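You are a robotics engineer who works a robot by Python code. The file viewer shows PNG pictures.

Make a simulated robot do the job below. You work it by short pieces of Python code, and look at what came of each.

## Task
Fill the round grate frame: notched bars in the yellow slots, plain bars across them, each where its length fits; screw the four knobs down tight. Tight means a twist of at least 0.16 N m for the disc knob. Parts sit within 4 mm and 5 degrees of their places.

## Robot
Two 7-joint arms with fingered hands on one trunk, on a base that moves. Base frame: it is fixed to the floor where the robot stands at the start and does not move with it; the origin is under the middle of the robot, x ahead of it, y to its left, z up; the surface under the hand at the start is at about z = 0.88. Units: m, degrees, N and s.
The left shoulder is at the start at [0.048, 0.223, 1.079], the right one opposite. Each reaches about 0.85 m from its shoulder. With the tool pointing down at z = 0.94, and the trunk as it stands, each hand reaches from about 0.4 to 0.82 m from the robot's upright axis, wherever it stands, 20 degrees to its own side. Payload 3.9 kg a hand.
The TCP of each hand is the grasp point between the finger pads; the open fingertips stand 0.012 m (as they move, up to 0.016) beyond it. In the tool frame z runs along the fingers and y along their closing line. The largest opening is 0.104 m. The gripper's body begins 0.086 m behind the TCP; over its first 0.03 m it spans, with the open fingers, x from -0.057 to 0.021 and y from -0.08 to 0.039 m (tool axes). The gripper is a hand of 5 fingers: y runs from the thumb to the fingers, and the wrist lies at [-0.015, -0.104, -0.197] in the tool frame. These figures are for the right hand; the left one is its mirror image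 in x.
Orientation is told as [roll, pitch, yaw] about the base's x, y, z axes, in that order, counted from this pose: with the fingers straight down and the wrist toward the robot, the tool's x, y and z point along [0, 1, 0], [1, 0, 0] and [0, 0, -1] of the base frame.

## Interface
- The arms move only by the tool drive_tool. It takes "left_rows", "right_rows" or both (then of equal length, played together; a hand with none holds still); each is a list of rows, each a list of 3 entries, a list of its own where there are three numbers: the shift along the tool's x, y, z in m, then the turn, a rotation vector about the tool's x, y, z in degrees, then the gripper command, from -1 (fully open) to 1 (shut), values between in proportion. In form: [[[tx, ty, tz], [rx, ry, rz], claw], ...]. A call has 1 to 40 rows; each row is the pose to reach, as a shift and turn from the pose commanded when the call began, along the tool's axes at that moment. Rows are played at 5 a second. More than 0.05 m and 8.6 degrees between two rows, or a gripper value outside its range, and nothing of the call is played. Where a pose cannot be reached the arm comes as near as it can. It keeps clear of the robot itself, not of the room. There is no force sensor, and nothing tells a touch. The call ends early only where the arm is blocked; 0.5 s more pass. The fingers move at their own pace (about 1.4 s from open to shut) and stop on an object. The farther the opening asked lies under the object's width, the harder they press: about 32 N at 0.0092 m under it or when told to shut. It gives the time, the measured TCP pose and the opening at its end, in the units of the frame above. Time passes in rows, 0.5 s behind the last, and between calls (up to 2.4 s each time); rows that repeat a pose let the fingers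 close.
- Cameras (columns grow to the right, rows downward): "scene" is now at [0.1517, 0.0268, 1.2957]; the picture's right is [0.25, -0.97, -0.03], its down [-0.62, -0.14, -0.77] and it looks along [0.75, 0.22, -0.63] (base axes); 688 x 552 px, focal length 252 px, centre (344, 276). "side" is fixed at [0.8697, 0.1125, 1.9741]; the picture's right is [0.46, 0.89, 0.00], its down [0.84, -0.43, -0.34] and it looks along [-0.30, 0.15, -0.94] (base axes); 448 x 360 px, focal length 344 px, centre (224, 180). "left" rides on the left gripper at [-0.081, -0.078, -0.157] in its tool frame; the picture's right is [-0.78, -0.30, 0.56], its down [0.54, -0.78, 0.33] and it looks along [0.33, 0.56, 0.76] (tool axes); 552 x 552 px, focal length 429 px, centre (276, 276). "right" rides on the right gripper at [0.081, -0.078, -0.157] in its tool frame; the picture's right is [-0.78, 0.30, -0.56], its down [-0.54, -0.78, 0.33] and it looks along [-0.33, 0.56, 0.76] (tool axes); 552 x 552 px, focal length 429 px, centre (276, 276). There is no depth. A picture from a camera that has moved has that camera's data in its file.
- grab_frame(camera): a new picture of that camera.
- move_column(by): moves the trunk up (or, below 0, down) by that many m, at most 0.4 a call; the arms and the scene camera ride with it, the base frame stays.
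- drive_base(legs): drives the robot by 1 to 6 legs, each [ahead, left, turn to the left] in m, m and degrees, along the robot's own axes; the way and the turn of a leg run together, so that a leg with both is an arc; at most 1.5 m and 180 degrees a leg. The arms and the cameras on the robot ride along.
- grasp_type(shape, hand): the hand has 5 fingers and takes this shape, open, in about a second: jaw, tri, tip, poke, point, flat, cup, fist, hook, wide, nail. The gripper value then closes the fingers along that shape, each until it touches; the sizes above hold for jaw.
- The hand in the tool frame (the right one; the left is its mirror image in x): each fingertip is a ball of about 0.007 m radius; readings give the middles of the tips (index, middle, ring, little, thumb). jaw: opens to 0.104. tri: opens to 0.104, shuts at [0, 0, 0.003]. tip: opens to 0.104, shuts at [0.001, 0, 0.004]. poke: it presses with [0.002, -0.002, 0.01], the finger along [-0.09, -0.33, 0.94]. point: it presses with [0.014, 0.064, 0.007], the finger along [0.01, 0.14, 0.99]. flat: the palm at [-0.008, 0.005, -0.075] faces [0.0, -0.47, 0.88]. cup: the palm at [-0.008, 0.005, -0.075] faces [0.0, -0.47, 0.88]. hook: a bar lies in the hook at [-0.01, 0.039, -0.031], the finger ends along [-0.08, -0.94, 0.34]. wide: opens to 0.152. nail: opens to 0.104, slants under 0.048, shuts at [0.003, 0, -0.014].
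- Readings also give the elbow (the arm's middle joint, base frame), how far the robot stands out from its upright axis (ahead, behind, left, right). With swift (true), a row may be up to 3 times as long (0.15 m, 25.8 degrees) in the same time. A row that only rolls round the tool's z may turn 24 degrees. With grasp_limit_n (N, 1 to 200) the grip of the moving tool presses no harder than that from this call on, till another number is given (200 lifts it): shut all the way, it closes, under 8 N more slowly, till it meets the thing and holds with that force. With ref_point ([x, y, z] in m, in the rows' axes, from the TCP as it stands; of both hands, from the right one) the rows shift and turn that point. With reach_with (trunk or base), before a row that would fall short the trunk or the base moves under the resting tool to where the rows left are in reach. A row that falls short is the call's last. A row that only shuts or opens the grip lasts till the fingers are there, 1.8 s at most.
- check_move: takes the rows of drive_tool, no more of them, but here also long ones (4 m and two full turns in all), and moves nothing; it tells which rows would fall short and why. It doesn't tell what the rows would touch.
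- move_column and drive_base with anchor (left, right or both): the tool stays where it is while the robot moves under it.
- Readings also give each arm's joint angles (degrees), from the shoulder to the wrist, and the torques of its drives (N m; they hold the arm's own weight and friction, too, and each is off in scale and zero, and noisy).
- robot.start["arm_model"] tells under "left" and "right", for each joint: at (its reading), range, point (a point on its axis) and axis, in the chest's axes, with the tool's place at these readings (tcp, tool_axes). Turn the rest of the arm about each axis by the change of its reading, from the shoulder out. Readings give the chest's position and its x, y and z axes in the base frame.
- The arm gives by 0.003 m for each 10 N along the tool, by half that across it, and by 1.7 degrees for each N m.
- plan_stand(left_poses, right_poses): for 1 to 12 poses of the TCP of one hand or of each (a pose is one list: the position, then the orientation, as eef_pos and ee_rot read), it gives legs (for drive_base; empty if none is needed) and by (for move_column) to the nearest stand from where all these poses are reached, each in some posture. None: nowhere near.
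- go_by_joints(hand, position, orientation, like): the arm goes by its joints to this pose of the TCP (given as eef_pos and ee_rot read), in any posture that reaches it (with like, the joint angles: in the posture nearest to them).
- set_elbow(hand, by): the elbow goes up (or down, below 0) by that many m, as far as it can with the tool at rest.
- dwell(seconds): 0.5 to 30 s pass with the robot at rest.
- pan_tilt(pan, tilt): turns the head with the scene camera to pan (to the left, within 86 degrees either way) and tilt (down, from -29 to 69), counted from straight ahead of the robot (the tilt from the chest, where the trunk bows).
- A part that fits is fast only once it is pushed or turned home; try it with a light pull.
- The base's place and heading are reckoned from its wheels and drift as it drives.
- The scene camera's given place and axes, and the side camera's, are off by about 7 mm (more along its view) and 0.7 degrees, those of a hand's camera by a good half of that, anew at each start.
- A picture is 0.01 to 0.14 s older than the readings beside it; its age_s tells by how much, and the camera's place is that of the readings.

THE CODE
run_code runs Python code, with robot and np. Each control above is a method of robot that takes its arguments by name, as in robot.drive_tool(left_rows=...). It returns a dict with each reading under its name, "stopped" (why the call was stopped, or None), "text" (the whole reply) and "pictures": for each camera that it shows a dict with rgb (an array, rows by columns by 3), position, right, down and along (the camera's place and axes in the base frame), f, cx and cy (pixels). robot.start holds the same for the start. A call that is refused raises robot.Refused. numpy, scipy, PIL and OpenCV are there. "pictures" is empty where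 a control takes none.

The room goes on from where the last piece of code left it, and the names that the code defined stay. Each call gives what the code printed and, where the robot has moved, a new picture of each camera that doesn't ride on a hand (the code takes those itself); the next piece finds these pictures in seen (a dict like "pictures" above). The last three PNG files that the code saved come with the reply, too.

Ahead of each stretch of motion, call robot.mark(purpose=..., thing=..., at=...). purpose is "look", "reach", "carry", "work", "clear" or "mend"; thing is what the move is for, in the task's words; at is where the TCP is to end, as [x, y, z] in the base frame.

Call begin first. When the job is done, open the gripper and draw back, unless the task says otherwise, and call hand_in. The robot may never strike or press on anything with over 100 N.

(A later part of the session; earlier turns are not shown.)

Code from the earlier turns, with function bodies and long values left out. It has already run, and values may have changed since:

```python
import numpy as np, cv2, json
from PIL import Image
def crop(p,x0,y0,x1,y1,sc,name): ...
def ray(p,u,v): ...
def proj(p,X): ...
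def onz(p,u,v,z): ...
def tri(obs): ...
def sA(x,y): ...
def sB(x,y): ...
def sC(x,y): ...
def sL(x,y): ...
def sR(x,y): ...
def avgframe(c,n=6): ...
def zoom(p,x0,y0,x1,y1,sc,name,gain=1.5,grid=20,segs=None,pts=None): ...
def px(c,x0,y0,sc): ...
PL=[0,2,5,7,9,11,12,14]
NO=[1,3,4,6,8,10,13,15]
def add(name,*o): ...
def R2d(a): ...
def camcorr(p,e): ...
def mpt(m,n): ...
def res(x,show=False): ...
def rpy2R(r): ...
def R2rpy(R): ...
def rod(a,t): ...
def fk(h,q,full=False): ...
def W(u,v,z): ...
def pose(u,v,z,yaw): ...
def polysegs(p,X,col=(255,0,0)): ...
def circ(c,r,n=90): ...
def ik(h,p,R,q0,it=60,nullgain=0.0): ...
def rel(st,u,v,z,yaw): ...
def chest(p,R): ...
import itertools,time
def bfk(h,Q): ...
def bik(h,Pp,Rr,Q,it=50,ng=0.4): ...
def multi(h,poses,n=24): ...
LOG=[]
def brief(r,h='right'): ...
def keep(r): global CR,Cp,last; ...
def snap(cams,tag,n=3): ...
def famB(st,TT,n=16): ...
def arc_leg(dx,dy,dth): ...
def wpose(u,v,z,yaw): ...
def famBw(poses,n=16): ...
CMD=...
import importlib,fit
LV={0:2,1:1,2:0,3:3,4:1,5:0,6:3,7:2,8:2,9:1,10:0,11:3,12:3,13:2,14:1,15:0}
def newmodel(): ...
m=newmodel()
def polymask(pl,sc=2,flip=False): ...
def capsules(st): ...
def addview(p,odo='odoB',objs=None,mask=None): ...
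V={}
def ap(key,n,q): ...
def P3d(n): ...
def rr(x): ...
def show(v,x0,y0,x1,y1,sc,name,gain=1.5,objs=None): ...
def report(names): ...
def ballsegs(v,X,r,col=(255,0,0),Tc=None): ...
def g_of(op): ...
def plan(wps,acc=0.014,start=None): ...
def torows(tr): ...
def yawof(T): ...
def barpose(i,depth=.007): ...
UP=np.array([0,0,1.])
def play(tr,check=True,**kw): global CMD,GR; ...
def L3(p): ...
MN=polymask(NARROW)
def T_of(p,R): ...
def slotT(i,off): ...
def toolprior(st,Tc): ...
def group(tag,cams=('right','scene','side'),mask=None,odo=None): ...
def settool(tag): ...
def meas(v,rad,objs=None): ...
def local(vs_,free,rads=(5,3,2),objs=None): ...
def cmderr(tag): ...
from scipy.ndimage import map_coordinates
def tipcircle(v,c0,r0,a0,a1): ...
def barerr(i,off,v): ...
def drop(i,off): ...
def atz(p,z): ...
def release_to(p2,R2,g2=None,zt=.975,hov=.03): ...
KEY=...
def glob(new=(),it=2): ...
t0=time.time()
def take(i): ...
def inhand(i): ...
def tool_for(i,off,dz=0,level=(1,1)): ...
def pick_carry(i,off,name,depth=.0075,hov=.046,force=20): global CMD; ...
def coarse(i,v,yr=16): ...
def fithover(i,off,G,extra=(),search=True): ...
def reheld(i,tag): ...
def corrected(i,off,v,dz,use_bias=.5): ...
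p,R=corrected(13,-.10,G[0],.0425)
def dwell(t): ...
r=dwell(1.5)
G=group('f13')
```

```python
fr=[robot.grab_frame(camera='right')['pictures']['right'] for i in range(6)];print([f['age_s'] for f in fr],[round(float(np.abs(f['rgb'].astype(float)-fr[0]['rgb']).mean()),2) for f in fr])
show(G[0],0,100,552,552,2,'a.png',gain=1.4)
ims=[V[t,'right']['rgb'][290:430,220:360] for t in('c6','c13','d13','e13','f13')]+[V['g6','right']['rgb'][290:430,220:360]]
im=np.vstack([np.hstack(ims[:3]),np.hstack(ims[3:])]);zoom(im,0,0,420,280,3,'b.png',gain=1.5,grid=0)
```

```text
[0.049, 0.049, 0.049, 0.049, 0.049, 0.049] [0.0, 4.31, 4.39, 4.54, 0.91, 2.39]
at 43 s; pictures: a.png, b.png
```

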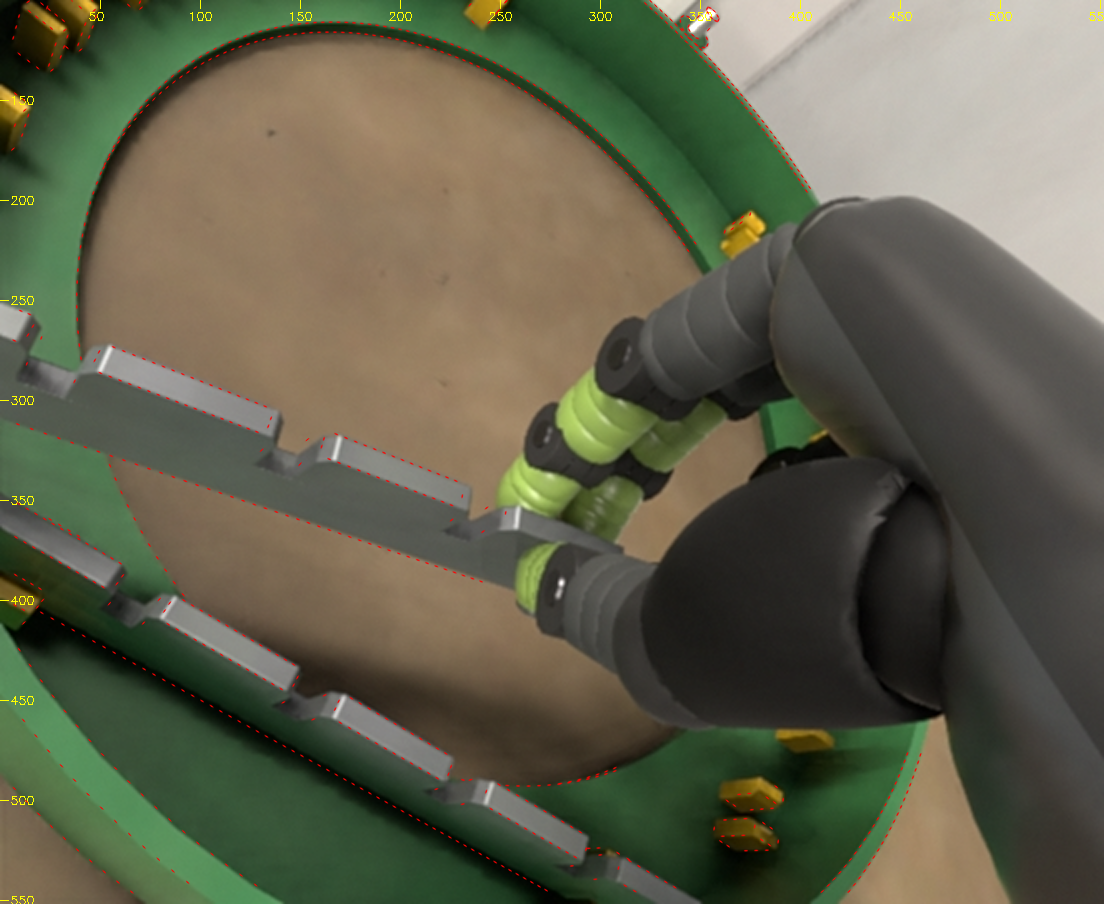

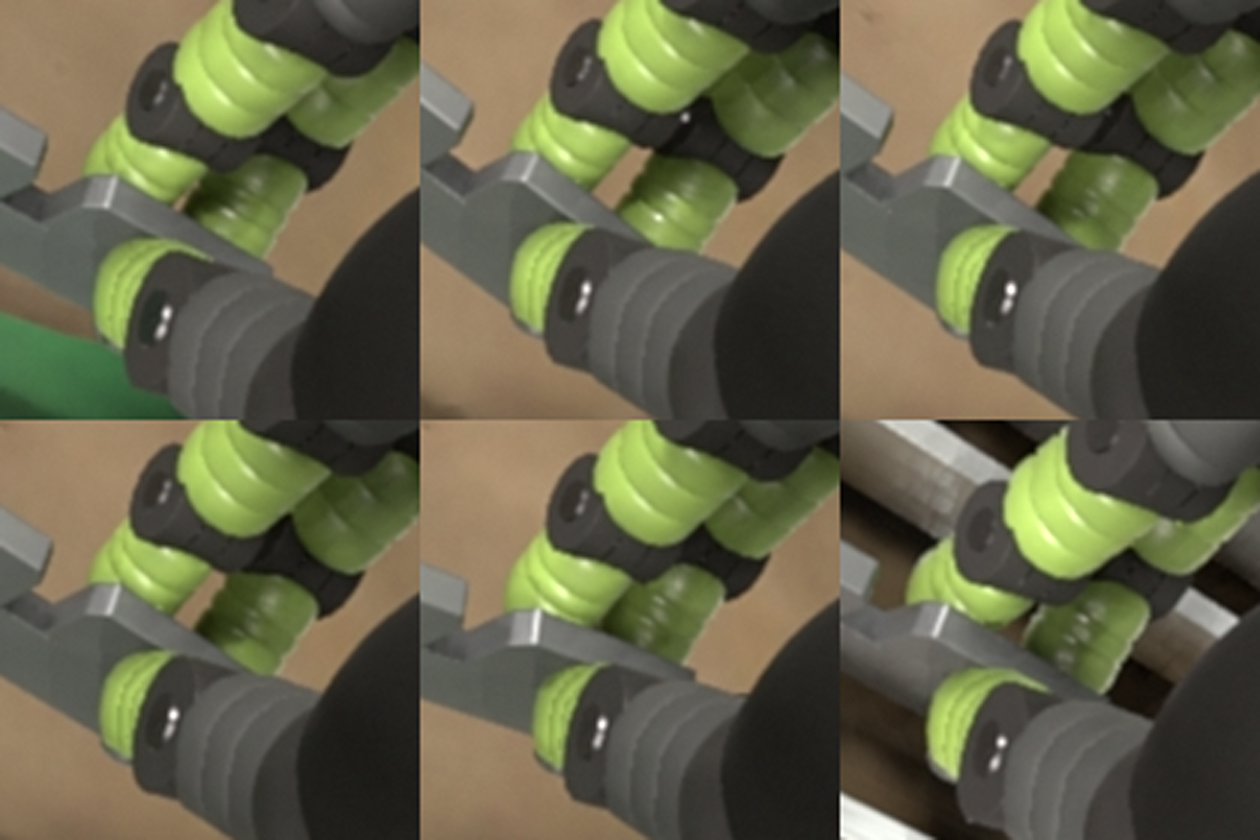

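```python
m.val['p13'][4]=1.5;m.val['p13'][5]=9.8
p,R=corrected(13,-.10,G[0],.046)
robot.mark(purpose='mend',thing='mid-length notched bar',at=L3(p))
r=play(plan([dict(p=p,R=R,v=.02)]));print(r['right_fingertips'])
reheld(13,'e');G=group('g13');e=fithover(13,-.10,G)
show(G[0],0,100,552,552,2,'a.png',gain=1.4)
```

```text
rows 5 t 44.8 stopped None err mm [-0.3 -0.2 -0.6] deg [ 0.1  0.  -0.1] open 0.0 q [82.1, 65.2, -95.5, 105.7, 77.2, -33.8, 7.8]
[[0.0102, 0.0059, 0.0045], [-0.0097, 0.0075, 0.0041], [-0.0252, -0.004, -0.0658], [-0.0369, -0.0057, -0.0716], [-0.0025, -0.0067, 0.0032]]
[('right', 613, 0.21)]
coarse [ 8.2313  0.     -0.0005 -0.0042 -5.      1.5    11.5   ]
[('right', 729, 0.2)]
[('right', 663, 0.17), ('scene', 963, 0.15), ('side', 1290, 0.24)]
p13 [ 0.73 -0.23 -6.52 -7.07 -0.69 10.02] +- [0.28 0.22 0.62 0.33 0.81 0.3 ]
g13 fit-cmd mm [-0.6  1.7  0.7] deg [ 0.04 -0.04 -0.13] | eef [-0.3 -0.2 -0.6] cam [-1.2  1.7  0.5]
bar 13 vs seat: along 0.2 across 1.8 up 46.4 mm; lean 0.6 pitch -2.15 yaw -0.34; ends across 2.6 0.9
at 45 s; pictures: scene, side, a.png
```

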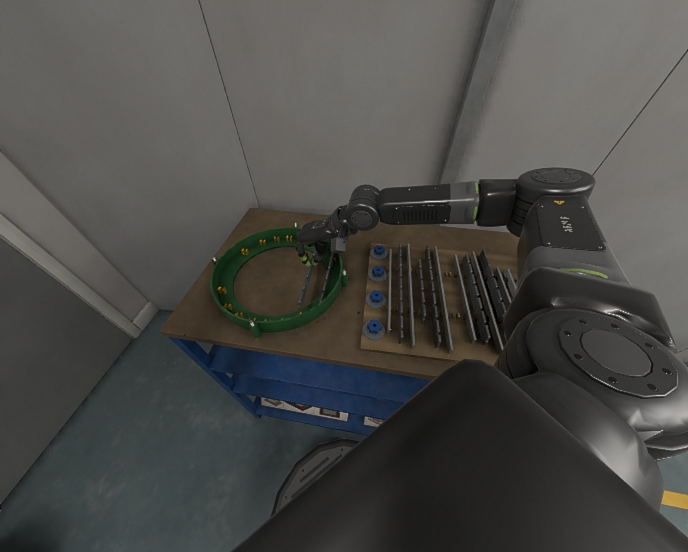

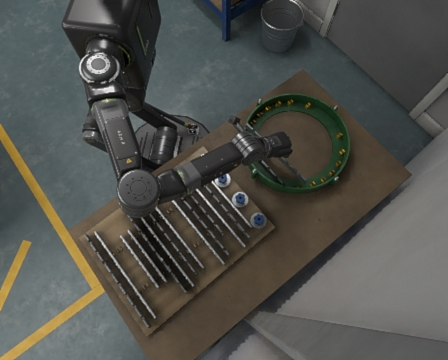

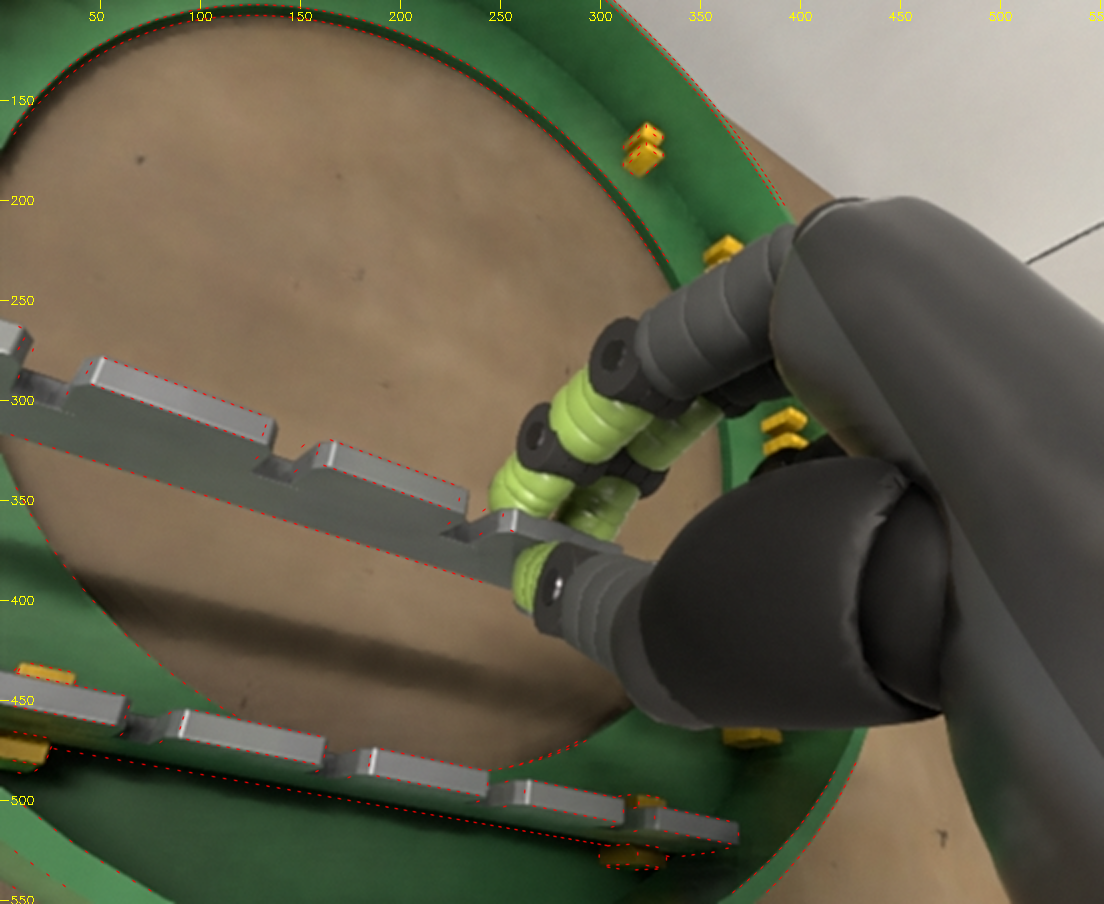

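```python
def rectify(v,nm,y,x0,x1,z0,z1,res=.0001,gain=1.6):
    xs=np.arange(x0,x1,res);zs=np.arange(z1,z0,-res);Xg,Zg=np.meshgrid(xs,zs);X=np.c_[Xg.ravel(),np.full(Xg.size,y),Zg.ravel()]
    uv=m.prj(v,X,np.linalg.inv(m.pose(nm,v))@m.cam(v)).reshape(len(zs),len(xs),2).astype(np.float32)-.5
    im=np.clip(cv2.remap(v['rgb'],uv[...,0],uv[...,1],cv2.INTER_CUBIC)*gain,0,255).astype(np.uint8)
    for x in np.arange(np.ceil(x0*200)/200,x1,.005):
        X=int((x-x0)/res);cv2.line(im,(X,0),(X,12),(255,255,0),1);cv2.putText(im,str(int(round(x*1e3))),(X-12,24),0,.4,(255,255,0),1)
    for z in np.arange(0,z1,.005):
        Y=int((z1-z)/res);cv2.line(im,(0,Y),(12,Y),(255,255,0),1);cv2.putText(im,str(int(round(z*1e3))),(14,Y+4),0,.4,(255,255,0),1)
    return im
Image.fromarray(np.vstack([rectify(V['e13','right'],'h13_d',-.0026,-.125,-.005,-.003,.038),rectify(V['c13','right'],'h13_a',-.0026,-.125,-.005,-.003,.038),rectify(V['g13','right'],'h13',-.0026,-.125,-.005,-.003,.038)])).save('a.png')
```

```text
at 45 s; pictures: a.png
```

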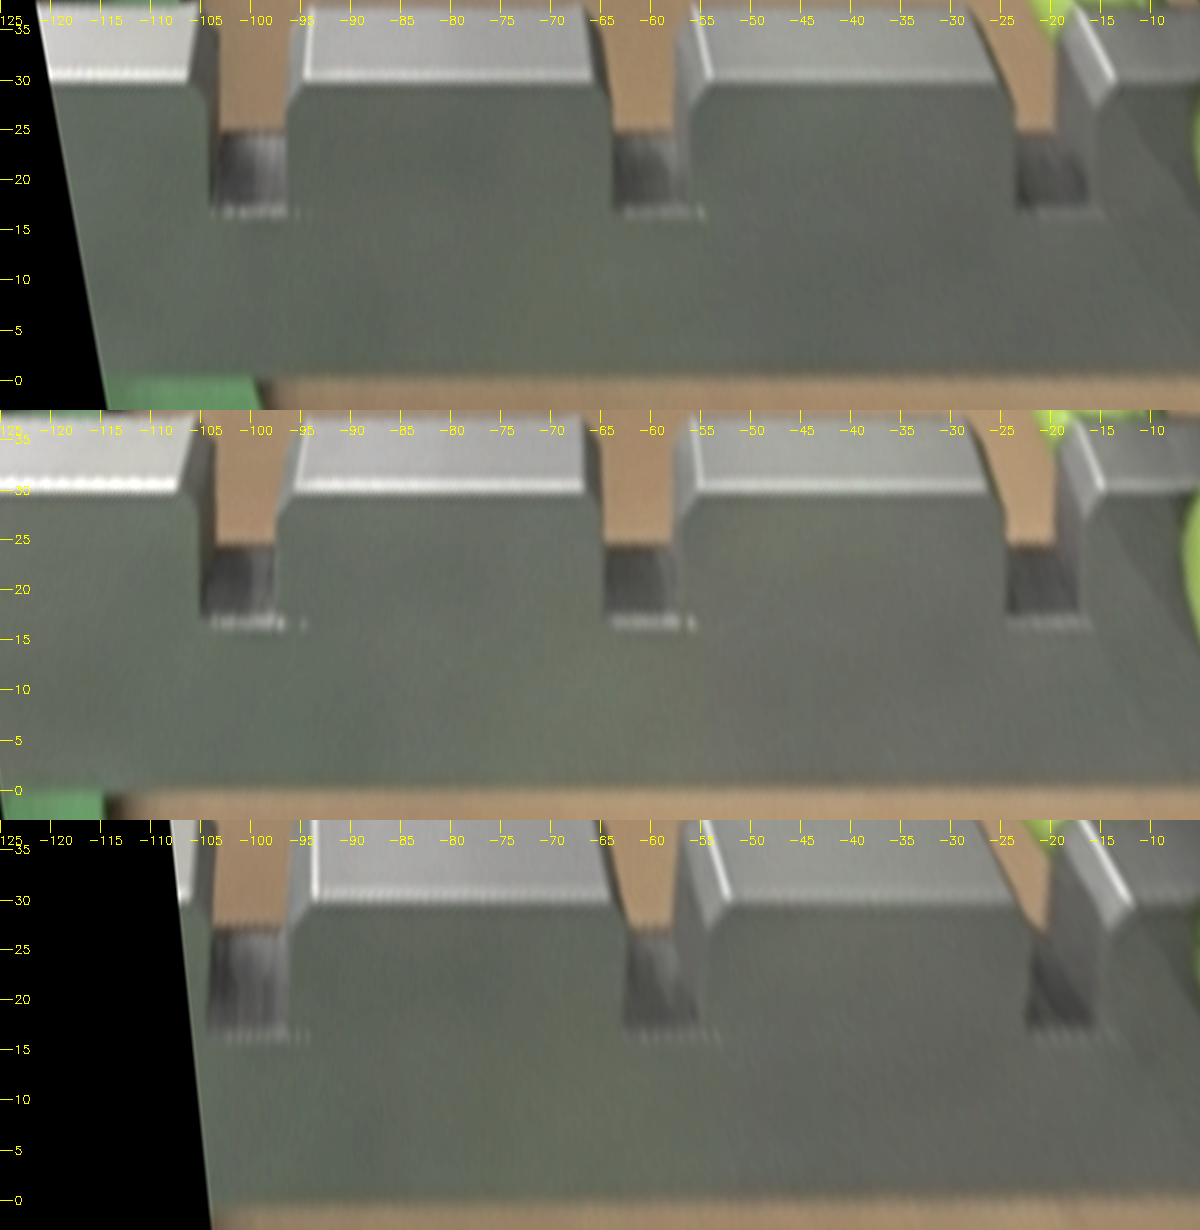

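```python
s_=open('fit.py').read()
a=s_.index("    if kind=='N':");b=s_.index("    if kind=='tray':")
s_=s_[:a]+'''    if kind=='N':
        L=S(f'LN{lv}');h=S('hN');h0=h-S('nd');b=(V3(-L,-th,0),V3(L,th,h0));B.append(b+(3,));E+=boxedges(*b,top=False)
        n=[4,4,3,2][lv];w=S('pn')/2-S('nw');tw=S('tw');hc=h-1.5*(w-tw)
        for j in range(-n,n+1):
            c=j*S('pn');x0,x1,t0,t1=c-w,c+w,c-tw,c+tw;pl=[]
            if j==-4:x0=t0=-L
            else:pl.append(([-3,0,2],-3*t0+2*h))
            if j==4:x1=t1=L
            else:pl.append(([3,0,2],3*t1+2*h))
            B.append((V3(x0,-th,h0),V3(x1,th,h),3,pl))
            for y in(-th,th):
                E.append((V3(t0,y,h),V3(t1,y,h)))
                for x,t in((x0,t0),(x1,t1)):E+=[(V3(x,y,h0),V3(x,y,hc),3),(V3(x,y,hc),V3(t,y,h),3)]
                if j<n:E.append((V3(x1,y,h0),V3(c+S('pn')-w,y,h0),3))
            for x,t in((x0,t0),(x1,t1)):E+=[(V3(x,-th,hc),V3(x,th,hc),3),(V3(t,-th,h),V3(t,th,h),3)]
'''+s_[b:]
s_=s_.replace('''            for lo,hi,c in G['B']:
                a=(lo@sv-o)*inv;b=(hi@sv-o)*inv;tn=np.minimum(a,b);t0=tn.max(1);t1=np.maximum(a,b).min(1)
                m=(t0<=t1)&(t0>0)&(t0<best);best[m]=t0[m];cl[m]=c;top[m]=tn[m].argmax(1)==2''','''            for lo,hi,c,*pl in G['B']:
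                a=(lo@sv-o)*inv;b=(hi@sv-o)*inv;tn=np.minimum(a,b);t0=np.maximum(np.maximum(tn[:,0],tn[:,1]),tn[:,2]);tx=np.maximum(a,b);t1=np.minimum(np.minimum(tx[:,0],tx[:,1]),tx[:,2])
                k=np.where((t0<=t1)&(t0>0)&(t0<best))[0]
                if not len(k):continue
                t0=t0[k];t1=t1[k]
                for nn,off in (pl[0] if pl else []):
                    dn=d[k]@nn;tt=(off@sv-o@nn)/dn;t0=np.where(dn<0,np.maximum(t0,tt),t0);t1=np.where(dn>0,np.minimum(t1,tt),t1)
                m=(t0<=t1)&(t0<best[k]);k=k[m];best[k]=t0[m];cl[k]=c;top[k]=tn[k,2]>=t0[m]''')
s_=s_.replace("for a,b in E:\n","for a,b,*ff in E:\n").replace("l=min(l,1500);n=max(1,int((l-3)/step));mg=min(.5,2.5/l)","if ff and l<4:continue\n                l=min(l,1500);n=max(1,int((l-3)/(min(step,2) if ff else step)));mg=min(.5,2.5/l)").replace("Tn.append((b-a)@sv);fl.append(0)","Tn.append((b-a)@sv);fl.append(ff[0] if ff else 0)")
s_=s_.replace("                if o['fl'][i]:\n","                if o['fl'][i]==3 and (a in(2,3))==(b in(2,3)):continue\n                if o['fl'][i] in(1,2):\n")
open('fit.py','w').write(s_);importlib.reload(fit);from fit import *
m.__class__=fit.Model
def setsh(k,x,sd=None):
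    j=SK.index(k);m.val['shape'][j]=m.mu['shape'][j]=x
    if sd:m.sd['shape'][j]=sd
setsh('nd',.013,.0005);setsh('tw',.0142,.0005);setsh('nw',.00375,.0003)
MN2=MN
m.val['p13'][4]=1.5;m.val['p13'][5]=10.8;m.sd['p13'][:]=[.0015,.0008,.0015,4,3,4]
e=fithover(13,-.10,G,search=False)
t0=time.time()
more=[V['e13','right'],V['c13','right'],V['g13','right'],V['g13','scene']]
for v in KEY+more:meas(v,2.5)
glob(more)
for v in KEY:
    if v['cam']=='right':meas(v,2)
glob();print(time.time()-t0)
report(['shape','m_right','ring','tray','h6_d','p13_a','p13_d','p13','r6']);barerr(13,-.10,G[0])
show(G[0],0,200,330,520,4,'a.png',gain=1.4)
```

```text
Traceback (most recent call last):
  File "code42", line 32, in <module>
    open('fit.py','w').write(s_);importlib.reload(fit);from fit import *
                                 ~~~~~~~~~~~~~~~~^^^^^
ImportError: module fit not in sys.modules
at 45 s; pictures: none, as the robot has not moved
```

```python
def loadfit():
    global fitns
    fitns={};exec(open('fit.py').read(),fitns);m.__class__=fitns['Model']
    for k in('SK','S','V3','T6','toe','camT','Model'):globals()[k]=fitns[k]
loadfit()
def setsh(k,x,sd=None):
    j=SK.index(k);m.val['shape'][j]=m.mu['shape'][j]=x
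    if sd:m.sd['shape'][j]=sd
setsh('nd',.013,.0005);setsh('tw',.0142,.0005);setsh('nw',.00375,.0003)
m.val['p13'][4]=1.5;m.val['p13'][5]=10.8;m.sd['p13'][:]=[.0015,.0008,.0015,4,3,4]
e=fithover(13,-.10,G,search=False)
t0=time.time()
more=[V['e13','right'],V['c13','right'],V['g13','right'],V['g13','scene']]
for v in KEY+more:meas(v,2.5)
glob(more)
for v in KEY:
    if v['cam']=='right':meas(v,2)
glob();print(time.time()-t0)
report(['shape','m_right','ring','tray','h6_d','p13_a','p13_d','p13','r6']);barerr(13,-.10,G[0])
show(G[0],0,200,330,520,4,'a.png',gain=1.4)
```

```text
[('right', 797, 0.24)]
[('right', 723, 0.19), ('scene', 959, 0.15), ('side', 1263, 0.24)]
p13 [ 0.89 -0.67 -5.34 -7.74  0.45 10.48] +- [0.17 0.32 0.94 0.32 0.93 0.34]
g13 fit-cmd mm [-0.6  1.6  0.7] deg [ 0.04 -0.03 -0.14] | eef [-0.3 -0.2 -0.6] cam [-1.2  1.7  0.5]
bar 13 vs seat: along -0.2 across 0.9 up 47.5 mm; lean -0.1 pitch -1.07 yaw 0.26; ends across 0.2 1.5
126.4486677646637
{'th': 2.6, 'hP': 20.4, 'hN': 30.5, 'pn': 40.1, 'tw': 14.5, 'nw': 3.6, 'nd': 14.1, 'LP0': 172.2, 'LP1': 162.0, 'LP2': 140.4, 'LP3': 100.2, 'LN0': 170.2, 'LN1': 160.6, 'LN2': 140.0, 'LN3': 98.6, 'Ro': 180.1, 'Ri': 175.0, 'Hr': 45.4, 'Rl': 135.0, 'hl': 5.5, 'sg': 3.6, 'st': 4.7, 'sh': 16.1, 'sl': 5.1, 'su00': 160.3, 'su01': 160.2, 'su10': 150.3, 'su11': 150.1, 'su20': 128.6, 'su21': 128.4, 'su30': 78.2, 'su31': 78.1, 'rs': 187.3, 'rst': 3.7, 'Hs': 57.4, 'rb': 8.8, 'Hb': 45.8, 'rd': 26.0, 'hd': 2.5, 'hk': 22.5, 'hk0': 10.0, 'rh': 3.8, 'rk': 15.2, 'ak': -1.3, 'tu': 184.1, 'tv0': 268.2, 'tv1': -229.9, 'tt': 10.0}
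m_right [-1.67 -5.53  8.91 -0.2   0.1   0.27] +- [0.28 0.28 0.44 0.04 0.04 0.04]
ring [515.8  549.48 882.89  -0.02  -0.01  10.53] +- [0.33 0.33 0.46 0.03 0.03 0.05]
tray [603.87  37.73 895.9    0.01  -0.03  10.79] +- [0.37 0.56 0.46 0.03 0.03 0.05]
h6_d [ -0.34  -3.23 -25.45  -5.37  -0.13   0.26] +- [0.3  0.32 0.59 0.2  0.48 0.23]
p13_a [-0.39  0.72 -4.74 -5.3  -0.77 -7.82] +- [0.3  0.27 0.5  0.25 0.22 0.12]
p13_d [-0.04  0.81 -5.28 -6.77  0.93 -1.83] +- [0.27 0.25 0.47 0.24 0.21 0.11]
p13 [ 1.11 -0.23 -5.3  -7.08  0.07 10.26] +- [0.3  0.33 0.82 0.25 0.91 0.33]
r6 [   1.13 -139.84    5.07   -1.07   -0.73   -0.1 ] +- [0.27 0.18 0.42 0.21 0.2  0.06]
bar 13 vs seat: along 0.2 across 1.2 up 46.8 mm; lean 0.6 pitch -1.41 yaw -0.01; ends across 1.2 1.2
at 45 s; pictures: a.png
```

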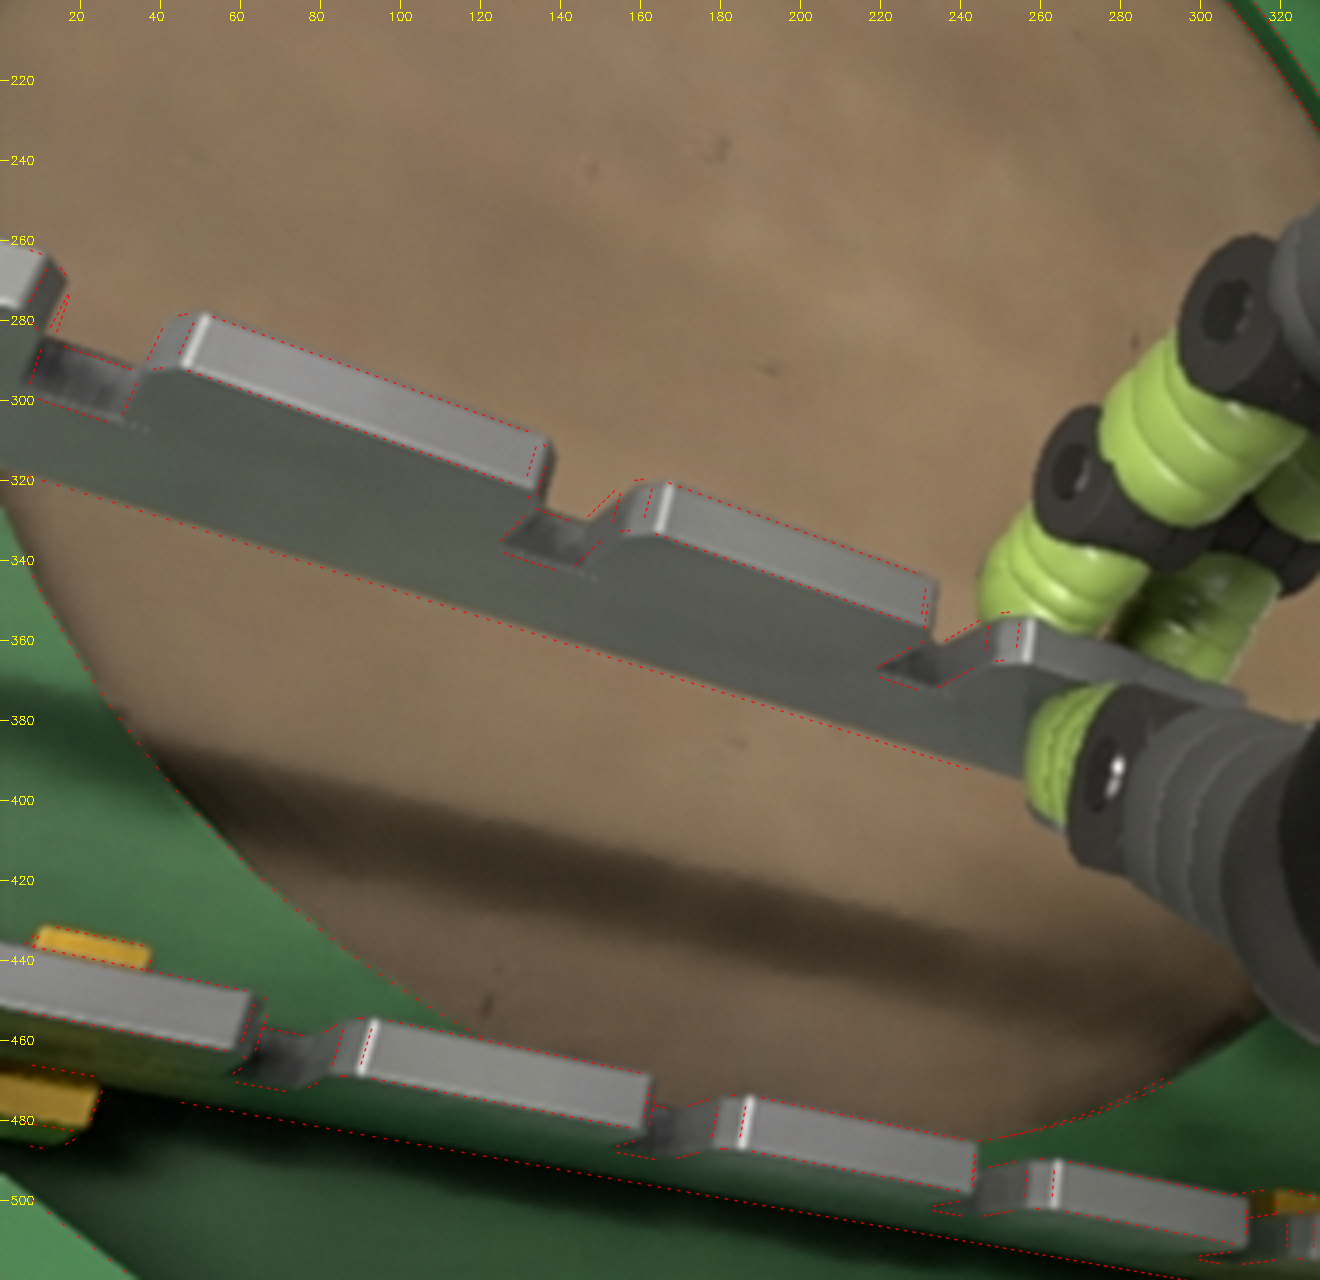

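```python
s_=open('fit.py').read()
s_=s_.replace("                elif b==8:w[i]=np.array([0,0,1.])*sg;wt[i]=.6\n","                elif b==8:w[i]=np.array([0,0,1.])*sg;wt[i]=.6\n                if o['fl'][i]==3:\n                    wt[i]=1.3\n                    if b==3 and a<2:w[i]=np.array([-.9,.2,.7])*sg\n")
open('fit.py','w').write(s_);loadfit()
def local(vs_,free,rads=(5,3,2),objs=None,quiet=False):
    for rad in rads:
        for v in vs_:meas(v,rad,objs)
        m.solve(vs_,free=lambda n:n in free or n[:2] in('t_','v_'),it=3,c=max(.6,rad/3))
    if not quiet:print([(v['cam'],len(m.vres(v)),round(float(np.median(np.abs(m.vres(v)))),2)) for v in vs_])
def barfit(nm,pn,v,rads=(5,4,3,2.5)):
    for rad in rads:
        meas(v,rad,[nm]);m.solve([v],free=lambda n:n==pn,it=4,c=max(.8,rad/2.5))
    r=m.vres(v);return len(r),round(float(np.mean(np.minimum(np.abs(r),1.5))),3)
for pt,yw in((-1,9.8),(1.5,10.8),(4,11.8)):
    m.val['p13'][:]=[.0005,-.0003,-.005,-7,pt,yw];print(barfit('h13','p13',G[0]),np.round(m.val['p13']*[1e3,1e3,1e3,1,1,1],2),m.err['p13'])
local(G,['p13'],rads=(2.5,));report(['p13']);barerr(13,-.10,G[0])
show(G[0],0,240,330,410,4,'a.png',gain=1.4)
```

```text
(170, 0.471) [ 0.95 -0.69 -3.94 -5.73  2.23 10.94] [0.     0.0001 0.0003 0.1879 0.3203 0.1151]
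(170, 0.471) [ 0.95 -0.69 -3.94 -5.73  2.23 10.94] [0.     0.0001 0.0003 0.1879 0.3203 0.1151]
(170, 0.471) [ 0.95 -0.69 -3.94 -5.73  2.23 10.94] [0.     0.0001 0.0003 0.1879 0.3203 0.1151]
[('right', 786, 0.21), ('scene', 962, 0.15), ('side', 1272, 0.25)]
p13 [ 0.95 -0.67 -3.91 -5.72  2.21 10.96] +- [0.05 0.1  0.27 0.19 0.33 0.12]
bar 13 vs seat: along -0.9 across 1.1 up 48.1 mm; lean 1.9 pitch 0.62 yaw 0.95; ends across -1.2 3.5
at 45 s; pictures: a.png
```

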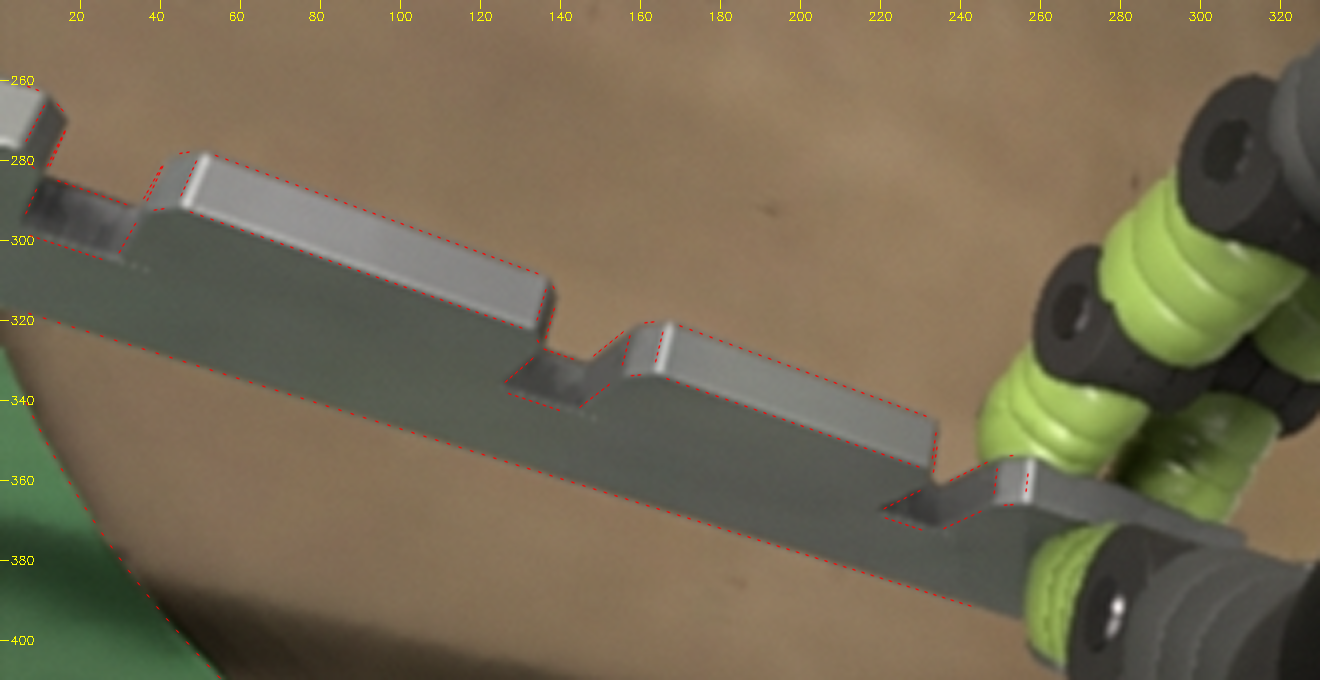

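```python
def insert(i,off,v,dz0,dyaw=0.,press=.001,vv=.012):
    p,R=corrected(i,off,v,0.);R=R2d(dyaw)@R
    return plan([dict(p=p+UP*dz0,R=R,v=vv,b=0),dict(p=p+UP*.02,v=vv,b=0),dict(p=p-UP*press,v=.009)])
tr=insert(13,-.10,G[0],.044,dyaw=-.2)
robot.mark(purpose='carry',thing='mid-length notched bar',at=L3(tr[-1][0]))
r=play(tr);print(r['right_fingertips'],r['right_joint torques'])
reheld(13,'f');G=group('s13')
def fitheld(i,off,G,search=True,extra=()):
    v=G[0];local([v],[],rads=(4,3),objs=[o for o in v['objs'] if o!=f'h{i}'],quiet=True)
    m.sd[f'p{i}'][:]=[.0015 if i in NO else .0007,.0008,.0015 if i in NO else .0008,4,3,4]
    if search:coarse(i,v)
    print(barfit(f'h{i}',f'p{i}',v));local(G,[f'p{i}']+list(extra),rads=(2.5,2.5));report([f'p{i}']+list(extra));cmderr(v['tag']);return barerr(i,off,v)
e=fitheld(13,-.10,G)
show(G[0],0,100,552,552,2,'a.png',gain=1.4);zoom(G[1],270,200,370,330,6,'b.png',gain=1.8,grid=0)
```

```text
rows 6 t 46.5 stopped None err mm [ 0.1  1.3 17.3] deg [ 1.  -0.4 -0. ] open 0.0 q [78.0, 63.1, -96.0, 103.8, 69.5, -31.5, 12.8]
[[0.0101, 0.0071, 0.0038], [-0.0051, 0.0081, 0.0034], [-0.0252, -0.004, -0.0658], [-0.0369, -0.0057, -0.0716], [-0.0005, -0.0056, 0.0028]] [2.58, 0.67, -0.76, -0.07, 0.08, -1.45, -0.06]
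coarse [ 8.3626  0.      0.0025 -0.0042 -9.      3.      7.    ]
(173, 0.341)
[('right', 734, 0.2), ('scene', 894, 0.15), ('side', 1257, 0.25)]
p13 [  1.71   1.72   0.34 -10.33  -4.81   4.38] +- [0.07 0.23 0.5  0.21 0.46 0.2 ]
s13 fit-cmd mm [-0.5  1.8 16.2] deg [ 1.07 -0.42 -0.1 ] | eef [ 0.1  1.3 17.3] cam [ 0.3  3.4 16.6]
bar 13 vs seat: along 3.6 across 1.1 up 19.9 mm; lean -3.3 pitch -6.79 yaw -7.61; ends across 19.7 -17.5
at 47 s; pictures: scene, side, a.png, b.png
```

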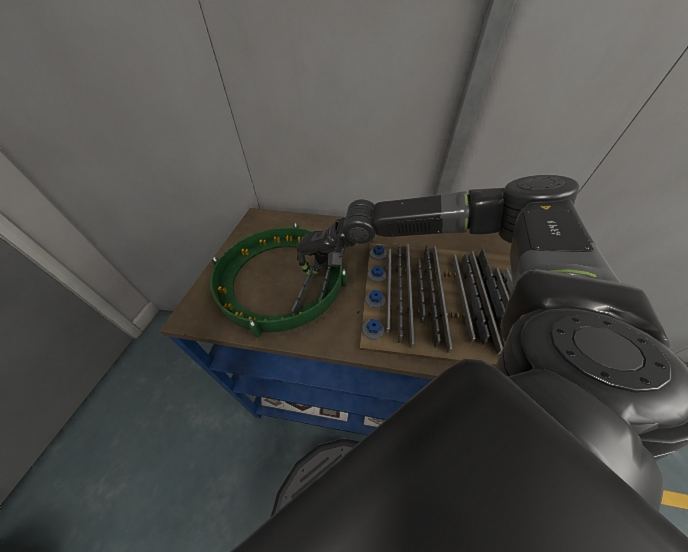

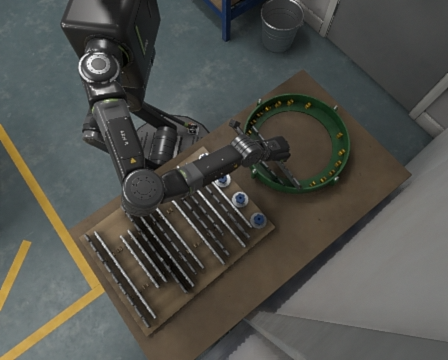

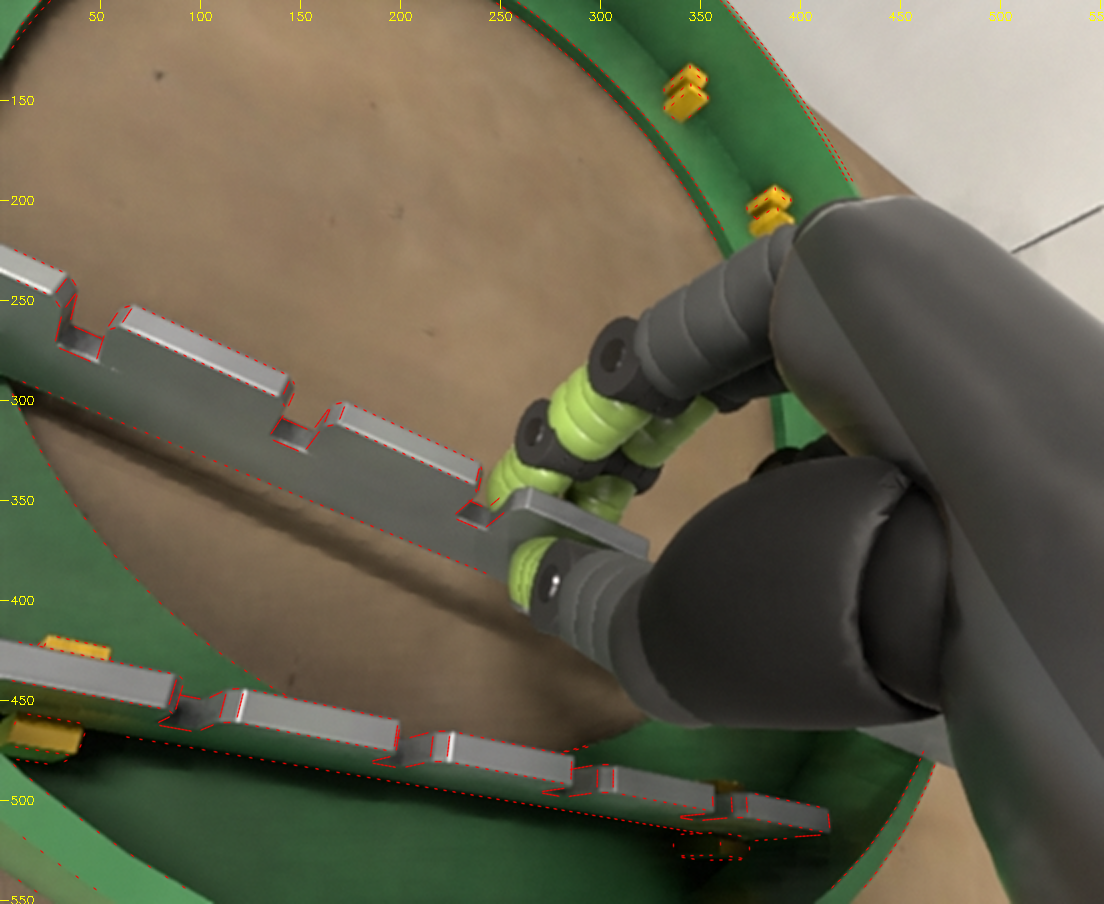

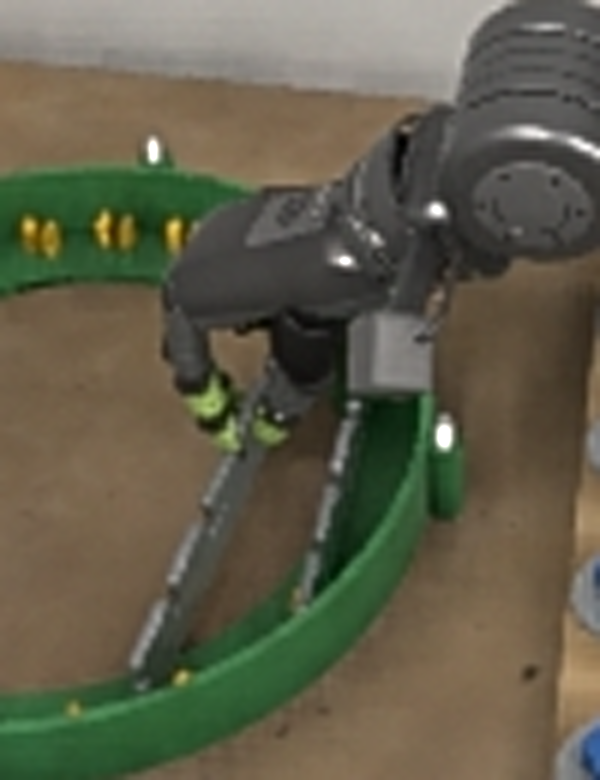

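```python
def yawscan(v,nm,pn,vr):
    im=v['rgb'].astype(np.float32);ch=im[...,2]-.8*np.maximum(im[...,0],im[...,1]);e0=m.val[pn].copy();out=[]
    xs=np.r_[np.arange(-.135,-.05,.002),np.arange(.06,.135,.002)] if v['cam']=='side' else np.arange(-.135,-.04,.002)
    X=np.array([[x,0,z] for x in xs for z in(.005,.015,.025)]);ds=np.arange(-8,8.01,.25)
    for d in ds:
        m.val[pn][5]=e0[5]+d;uv=m.prj(v,X,np.linalg.inv(m.pose(nm,v))@m.cam(v))-.5;out.append(map_coordinates(ch,[uv[:,1],uv[:,0]],order=1).mean())
    m.val[pn][:]=e0;return ds[np.argmax(out)]
for t,suf in(('c13','_a'),('d13','_c'),('e13','_d'),('f13','_e'),('g13','_f')):
    nm='h13'+suf;pn='p13'+suf;vr=V[t,'right']
    if t=='f13':m.val[pn][4:]=1.5,9.8
    m.sd[pn][:]=[.0015,.0008,.0015,4,3,4];barfit(nm,pn,vr)
    print(t,'clock',vr['state']['clock'],'yaw',m.val[pn][5].round(2),'pitch',m.val[pn][4].round(2),'lean',m.val[pn][3].round(1),'age',vr['age_s'],[(c,V[t,c]['age_s'],yawscan(V[t,c],nm,pn,vr)) for c in('scene','side')])
```

```text
c13 clock 39.0 yaw -7.65 pitch -0.44 lean -4.7 age 0.031 [('scene', 0.028, np.float64(-0.75)), ('side', 0.091, np.float64(-1.0))]
d13 clock 40.5 yaw -4.6 pitch 0.3 lean -5.9 age 0.054 [('scene', 0.05, np.float64(-0.5)), ('side', 0.08, np.float64(-1.0))]
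e13 clock 41.8 yaw -1.66 pitch 1.37 lean -5.8 age 0.043 [('scene', 0.039, np.float64(-0.5)), ('side', 0.102, np.float64(-1.25))]
f13 clock 43.3 yaw 9.87 pitch 2.15 lean -6.3 age 0.049 [('scene', 0.045, np.float64(0.5)), ('side', 0.075, np.float64(0.0))]
g13 clock 44.8 yaw 10.94 pitch 2.23 lean -5.7 age 0.055 [('scene', 0.052, np.float64(-0.75)), ('side', 0.114, np.float64(1.25))]
at 47 s; pictures: none, as the robot has not moved
```

```python
reheld(13,'g');m.val['p13'][:]=[.0015,.0005,-.001,-7,-4,3];m.mu['p13'][:]=m.val['p13']
p,R=tool_for(13,-.10,.054)
tr=plan([dict(p=CMD[0]+UP*.024,v=.014,b=.005),dict(p=p,R=R,v=.014)])
robot.mark(purpose='mend',thing='mid-length notched bar',at=L3(p))
r=play(tr,grasp_limit_n=200)
def coarse(i,v,yr=18,pc=None):
    im=cv2.GaussianBlur(v['rgb'].astype(np.float32),(0,0),1.3)
    gx=cv2.Sobel(im,cv2.CV_32F,1,0)/8;gy=cv2.Sobel(im,cv2.CV_32F,0,1)/8
    t='P' if i in PL else 'N';h=m.sh('h'+t);L=m.sh(f'L{t}{LV[i]}');th=m.sh('th');xs=np.arange(-L+.004,L-.004,.002)
    top=xs if t=='P' else xs[np.abs((xs+.02)%.04-.02)<.013]
    X=np.array([[x,y,h] for x in top for y in(-th,th)]+[[x,-th,0] for x in xs])
    Tc=np.linalg.inv(m.pose('hand',v))@m.cam(v);res=[];pc=m.mu[f'p{i}'][4] if pc is None else pc
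    for yw in np.arange(-yr,yr+.1,.5):
      for pt in(-3,-1.5,0,1.5,3):
        for dy in(-.0015,0,.0015):
          for ln in(-10,-6,-2,2):
            e=m.mu[f'p{i}'].copy();e[1]+=dy;e[3:]=ln,pt+pc,yw;Tl=np.linalg.inv(T6(e)@T6(m.val[f'h{i}']))@Tc
            uv=m.prj(v,X,Tl);tg=m.prj(v,np.array([[0,0,h],[.05,0,h]]),Tl);tg=tg[1]-tg[0];tg/=np.linalg.norm(tg);u=uv.astype(int)
            k=(u[:,0]>2)&(u[:,0]<549)&(u[:,1]>2)&(u[:,1]<549);u=u[k];u=u[~v['mask'][u[:,1],u[:,0]]]
            g=np.linalg.norm(-tg[1]*gx[u[:,1],u[:,0]]+tg[0]*gy[u[:,1],u[:,0]],axis=1)
            res.append((np.minimum(g,12).mean()-.1*abs(pt),)+tuple(e))
    res.sort(reverse=True);m.val[f'p{i}'][:]=res[0][1:];m.mu[f'p{i}'][5]=res[0][6]
    return res[0][0]
def quick(i,tag):
    G=group(tag);v=G[0];m.sd[f'p{i}'][:]=[.0015 if i in NO else .0007,.0008,.0015 if i in NO else .0008,4,3,4];sc=coarse(i,v);q=barfit(f'h{i}',f'p{i}',v);f=v['state']['right_fingertips']
    print(tag,v['state']['clock'],round(sc,1),q,np.round(m.val[f'p{i}']*[1e3,1e3,1e3,1,1,1],2),v['state']['right_opening'],f[0],f[1],f[4]);return G
G=quick(13,'i13')
for k in range(2):
    dwell(.5);G=quick(13,f'j13_{k}')
show(G[0],0,100,552,552,2,'a.png',gain=1.4)
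```

```text
rows 7 t 48.3 stopped None err mm [-0.5  0.1 -1.1] deg [-0.1  0.1 -0.2] open 0.0 q [81.1, 63.9, -93.0, 98.8, 99.6, -37.2, -15.9]
i13 48.3 8.8 (150, 0.452) [ 3.17  0.84  2.31 -7.36 -5.62  8.78] 0.0 [0.0088, 0.0059, 0.0031] [-0.0081, 0.009, 0.0043] [-0.0027, -0.0065, 0.0033]
j13_0 48.8 9.1 (151, 0.449) [ 3.16  0.86  2.08 -7.27 -5.4   8.79] 0.0 [0.0088, 0.0059, 0.0031] [-0.0081, 0.009, 0.0043] [-0.0027, -0.0065, 0.0033]
j13_1 49.3 8.8 (152, 0.423) [ 2.82  0.81  2.11 -7.14 -5.17  8.95] 0.0 [0.0088, 0.0059, 0.0031] [-0.0071, 0.0088, 0.0037] [-0.0027, -0.0065, 0.0033]
at 49 s; pictures: scene, side, a.png
```

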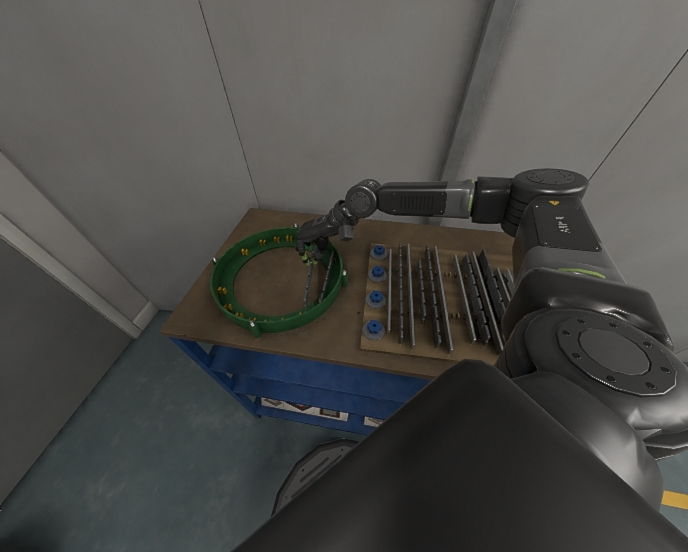

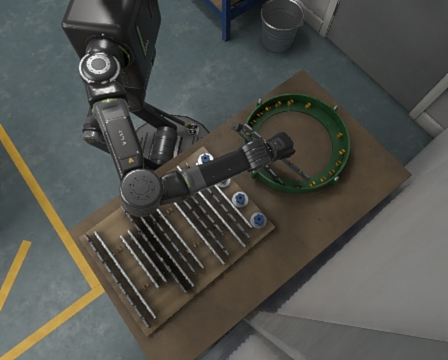

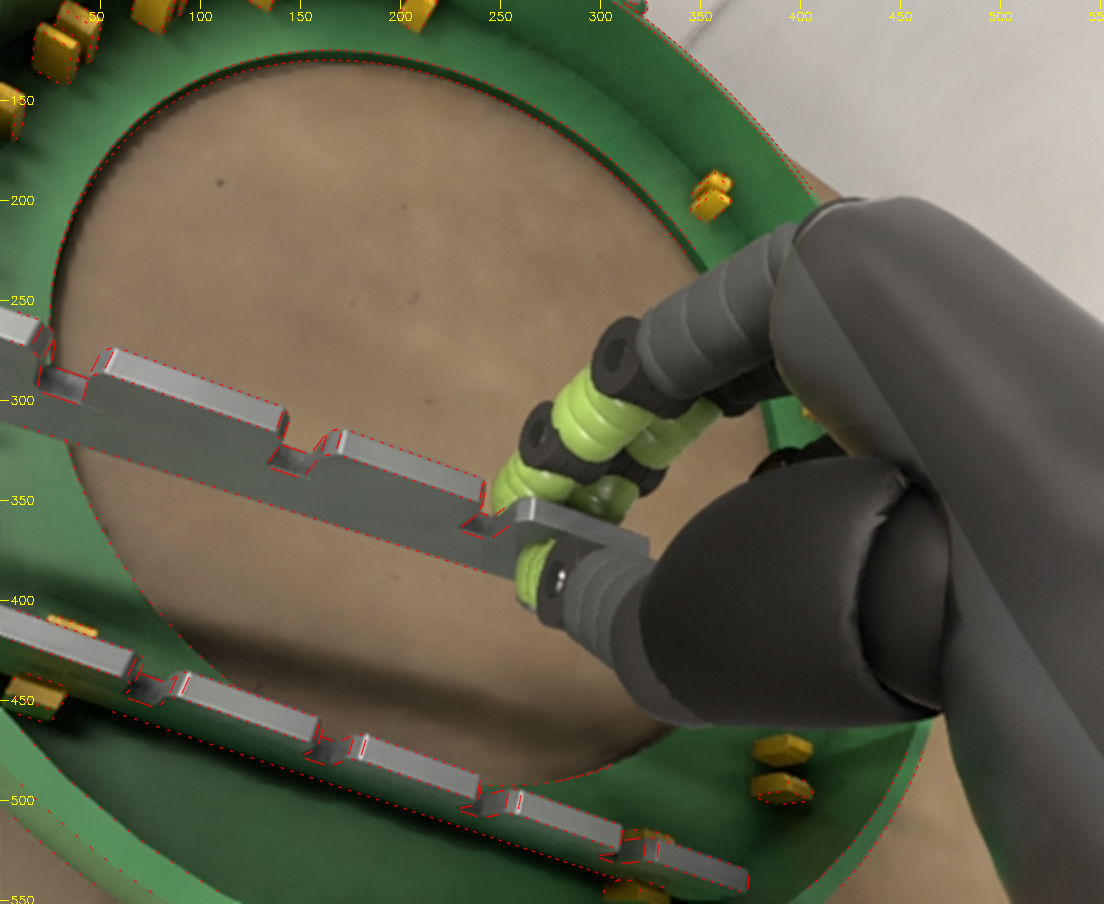

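```python
local(G,['p13'],rads=(3,2.5));barerr(13,-.10,G[0])
p,R=corrected(13,-.10,G[0],.044)
robot.mark(purpose='carry',thing='mid-length notched bar',at=L3(p-UP*.044))
r=play(plan([dict(p=p,R=R,v=.012)]))
reheld(13,'h');G=group('k13');e=fitheld(13,-.10,G);print(r['right_fingertips'])
```

```text
[('right', 829, 0.17), ('scene', 969, 0.16), ('side', 1227, 0.25)]
bar 13 vs seat: along 1.7 across 0.2 up 57.0 mm; lean 0.2 pitch -1.72 yaw 5.62; ends across -13.5 14.0
rows 3 t 50.4 stopped None err mm [-0.6 -0.5 -0.3] deg [-0.  -0.   0.2] open 0.0 q [80.6, 63.9, -94.7, 100.1, 93.3, -34.5, -5.7]
(163, 0.391)
[('right', 858, 0.18), ('scene', 962, 0.16), ('side', 1236, 0.25)]
p13 [ 3.28  1.09  1.31 -7.24 -6.53  6.  ] +- [0.07 0.18 0.43 0.19 0.41 0.17]
k13 fit-cmd mm [-0.8 -0.2 -0.3] deg [-0.08  0.03  0.21] | eef [-0.6 -0.5 -0.3] cam [-1.5  0.6 -0.2]
bar 13 vs seat: along 0.3 across -0.0 up 42.9 mm; lean -0.5 pitch -1.11 yaw -2.84; ends across 6.9 -7.0
[[0.0073, 0.006, 0.0039], [-0.0095, 0.0086, 0.004], [-0.0252, -0.004, -0.0658], [-0.0369, -0.0057, -0.0716], [-0.0027, -0.0065, 0.0033]]
at 50 s; pictures: scene, side
```

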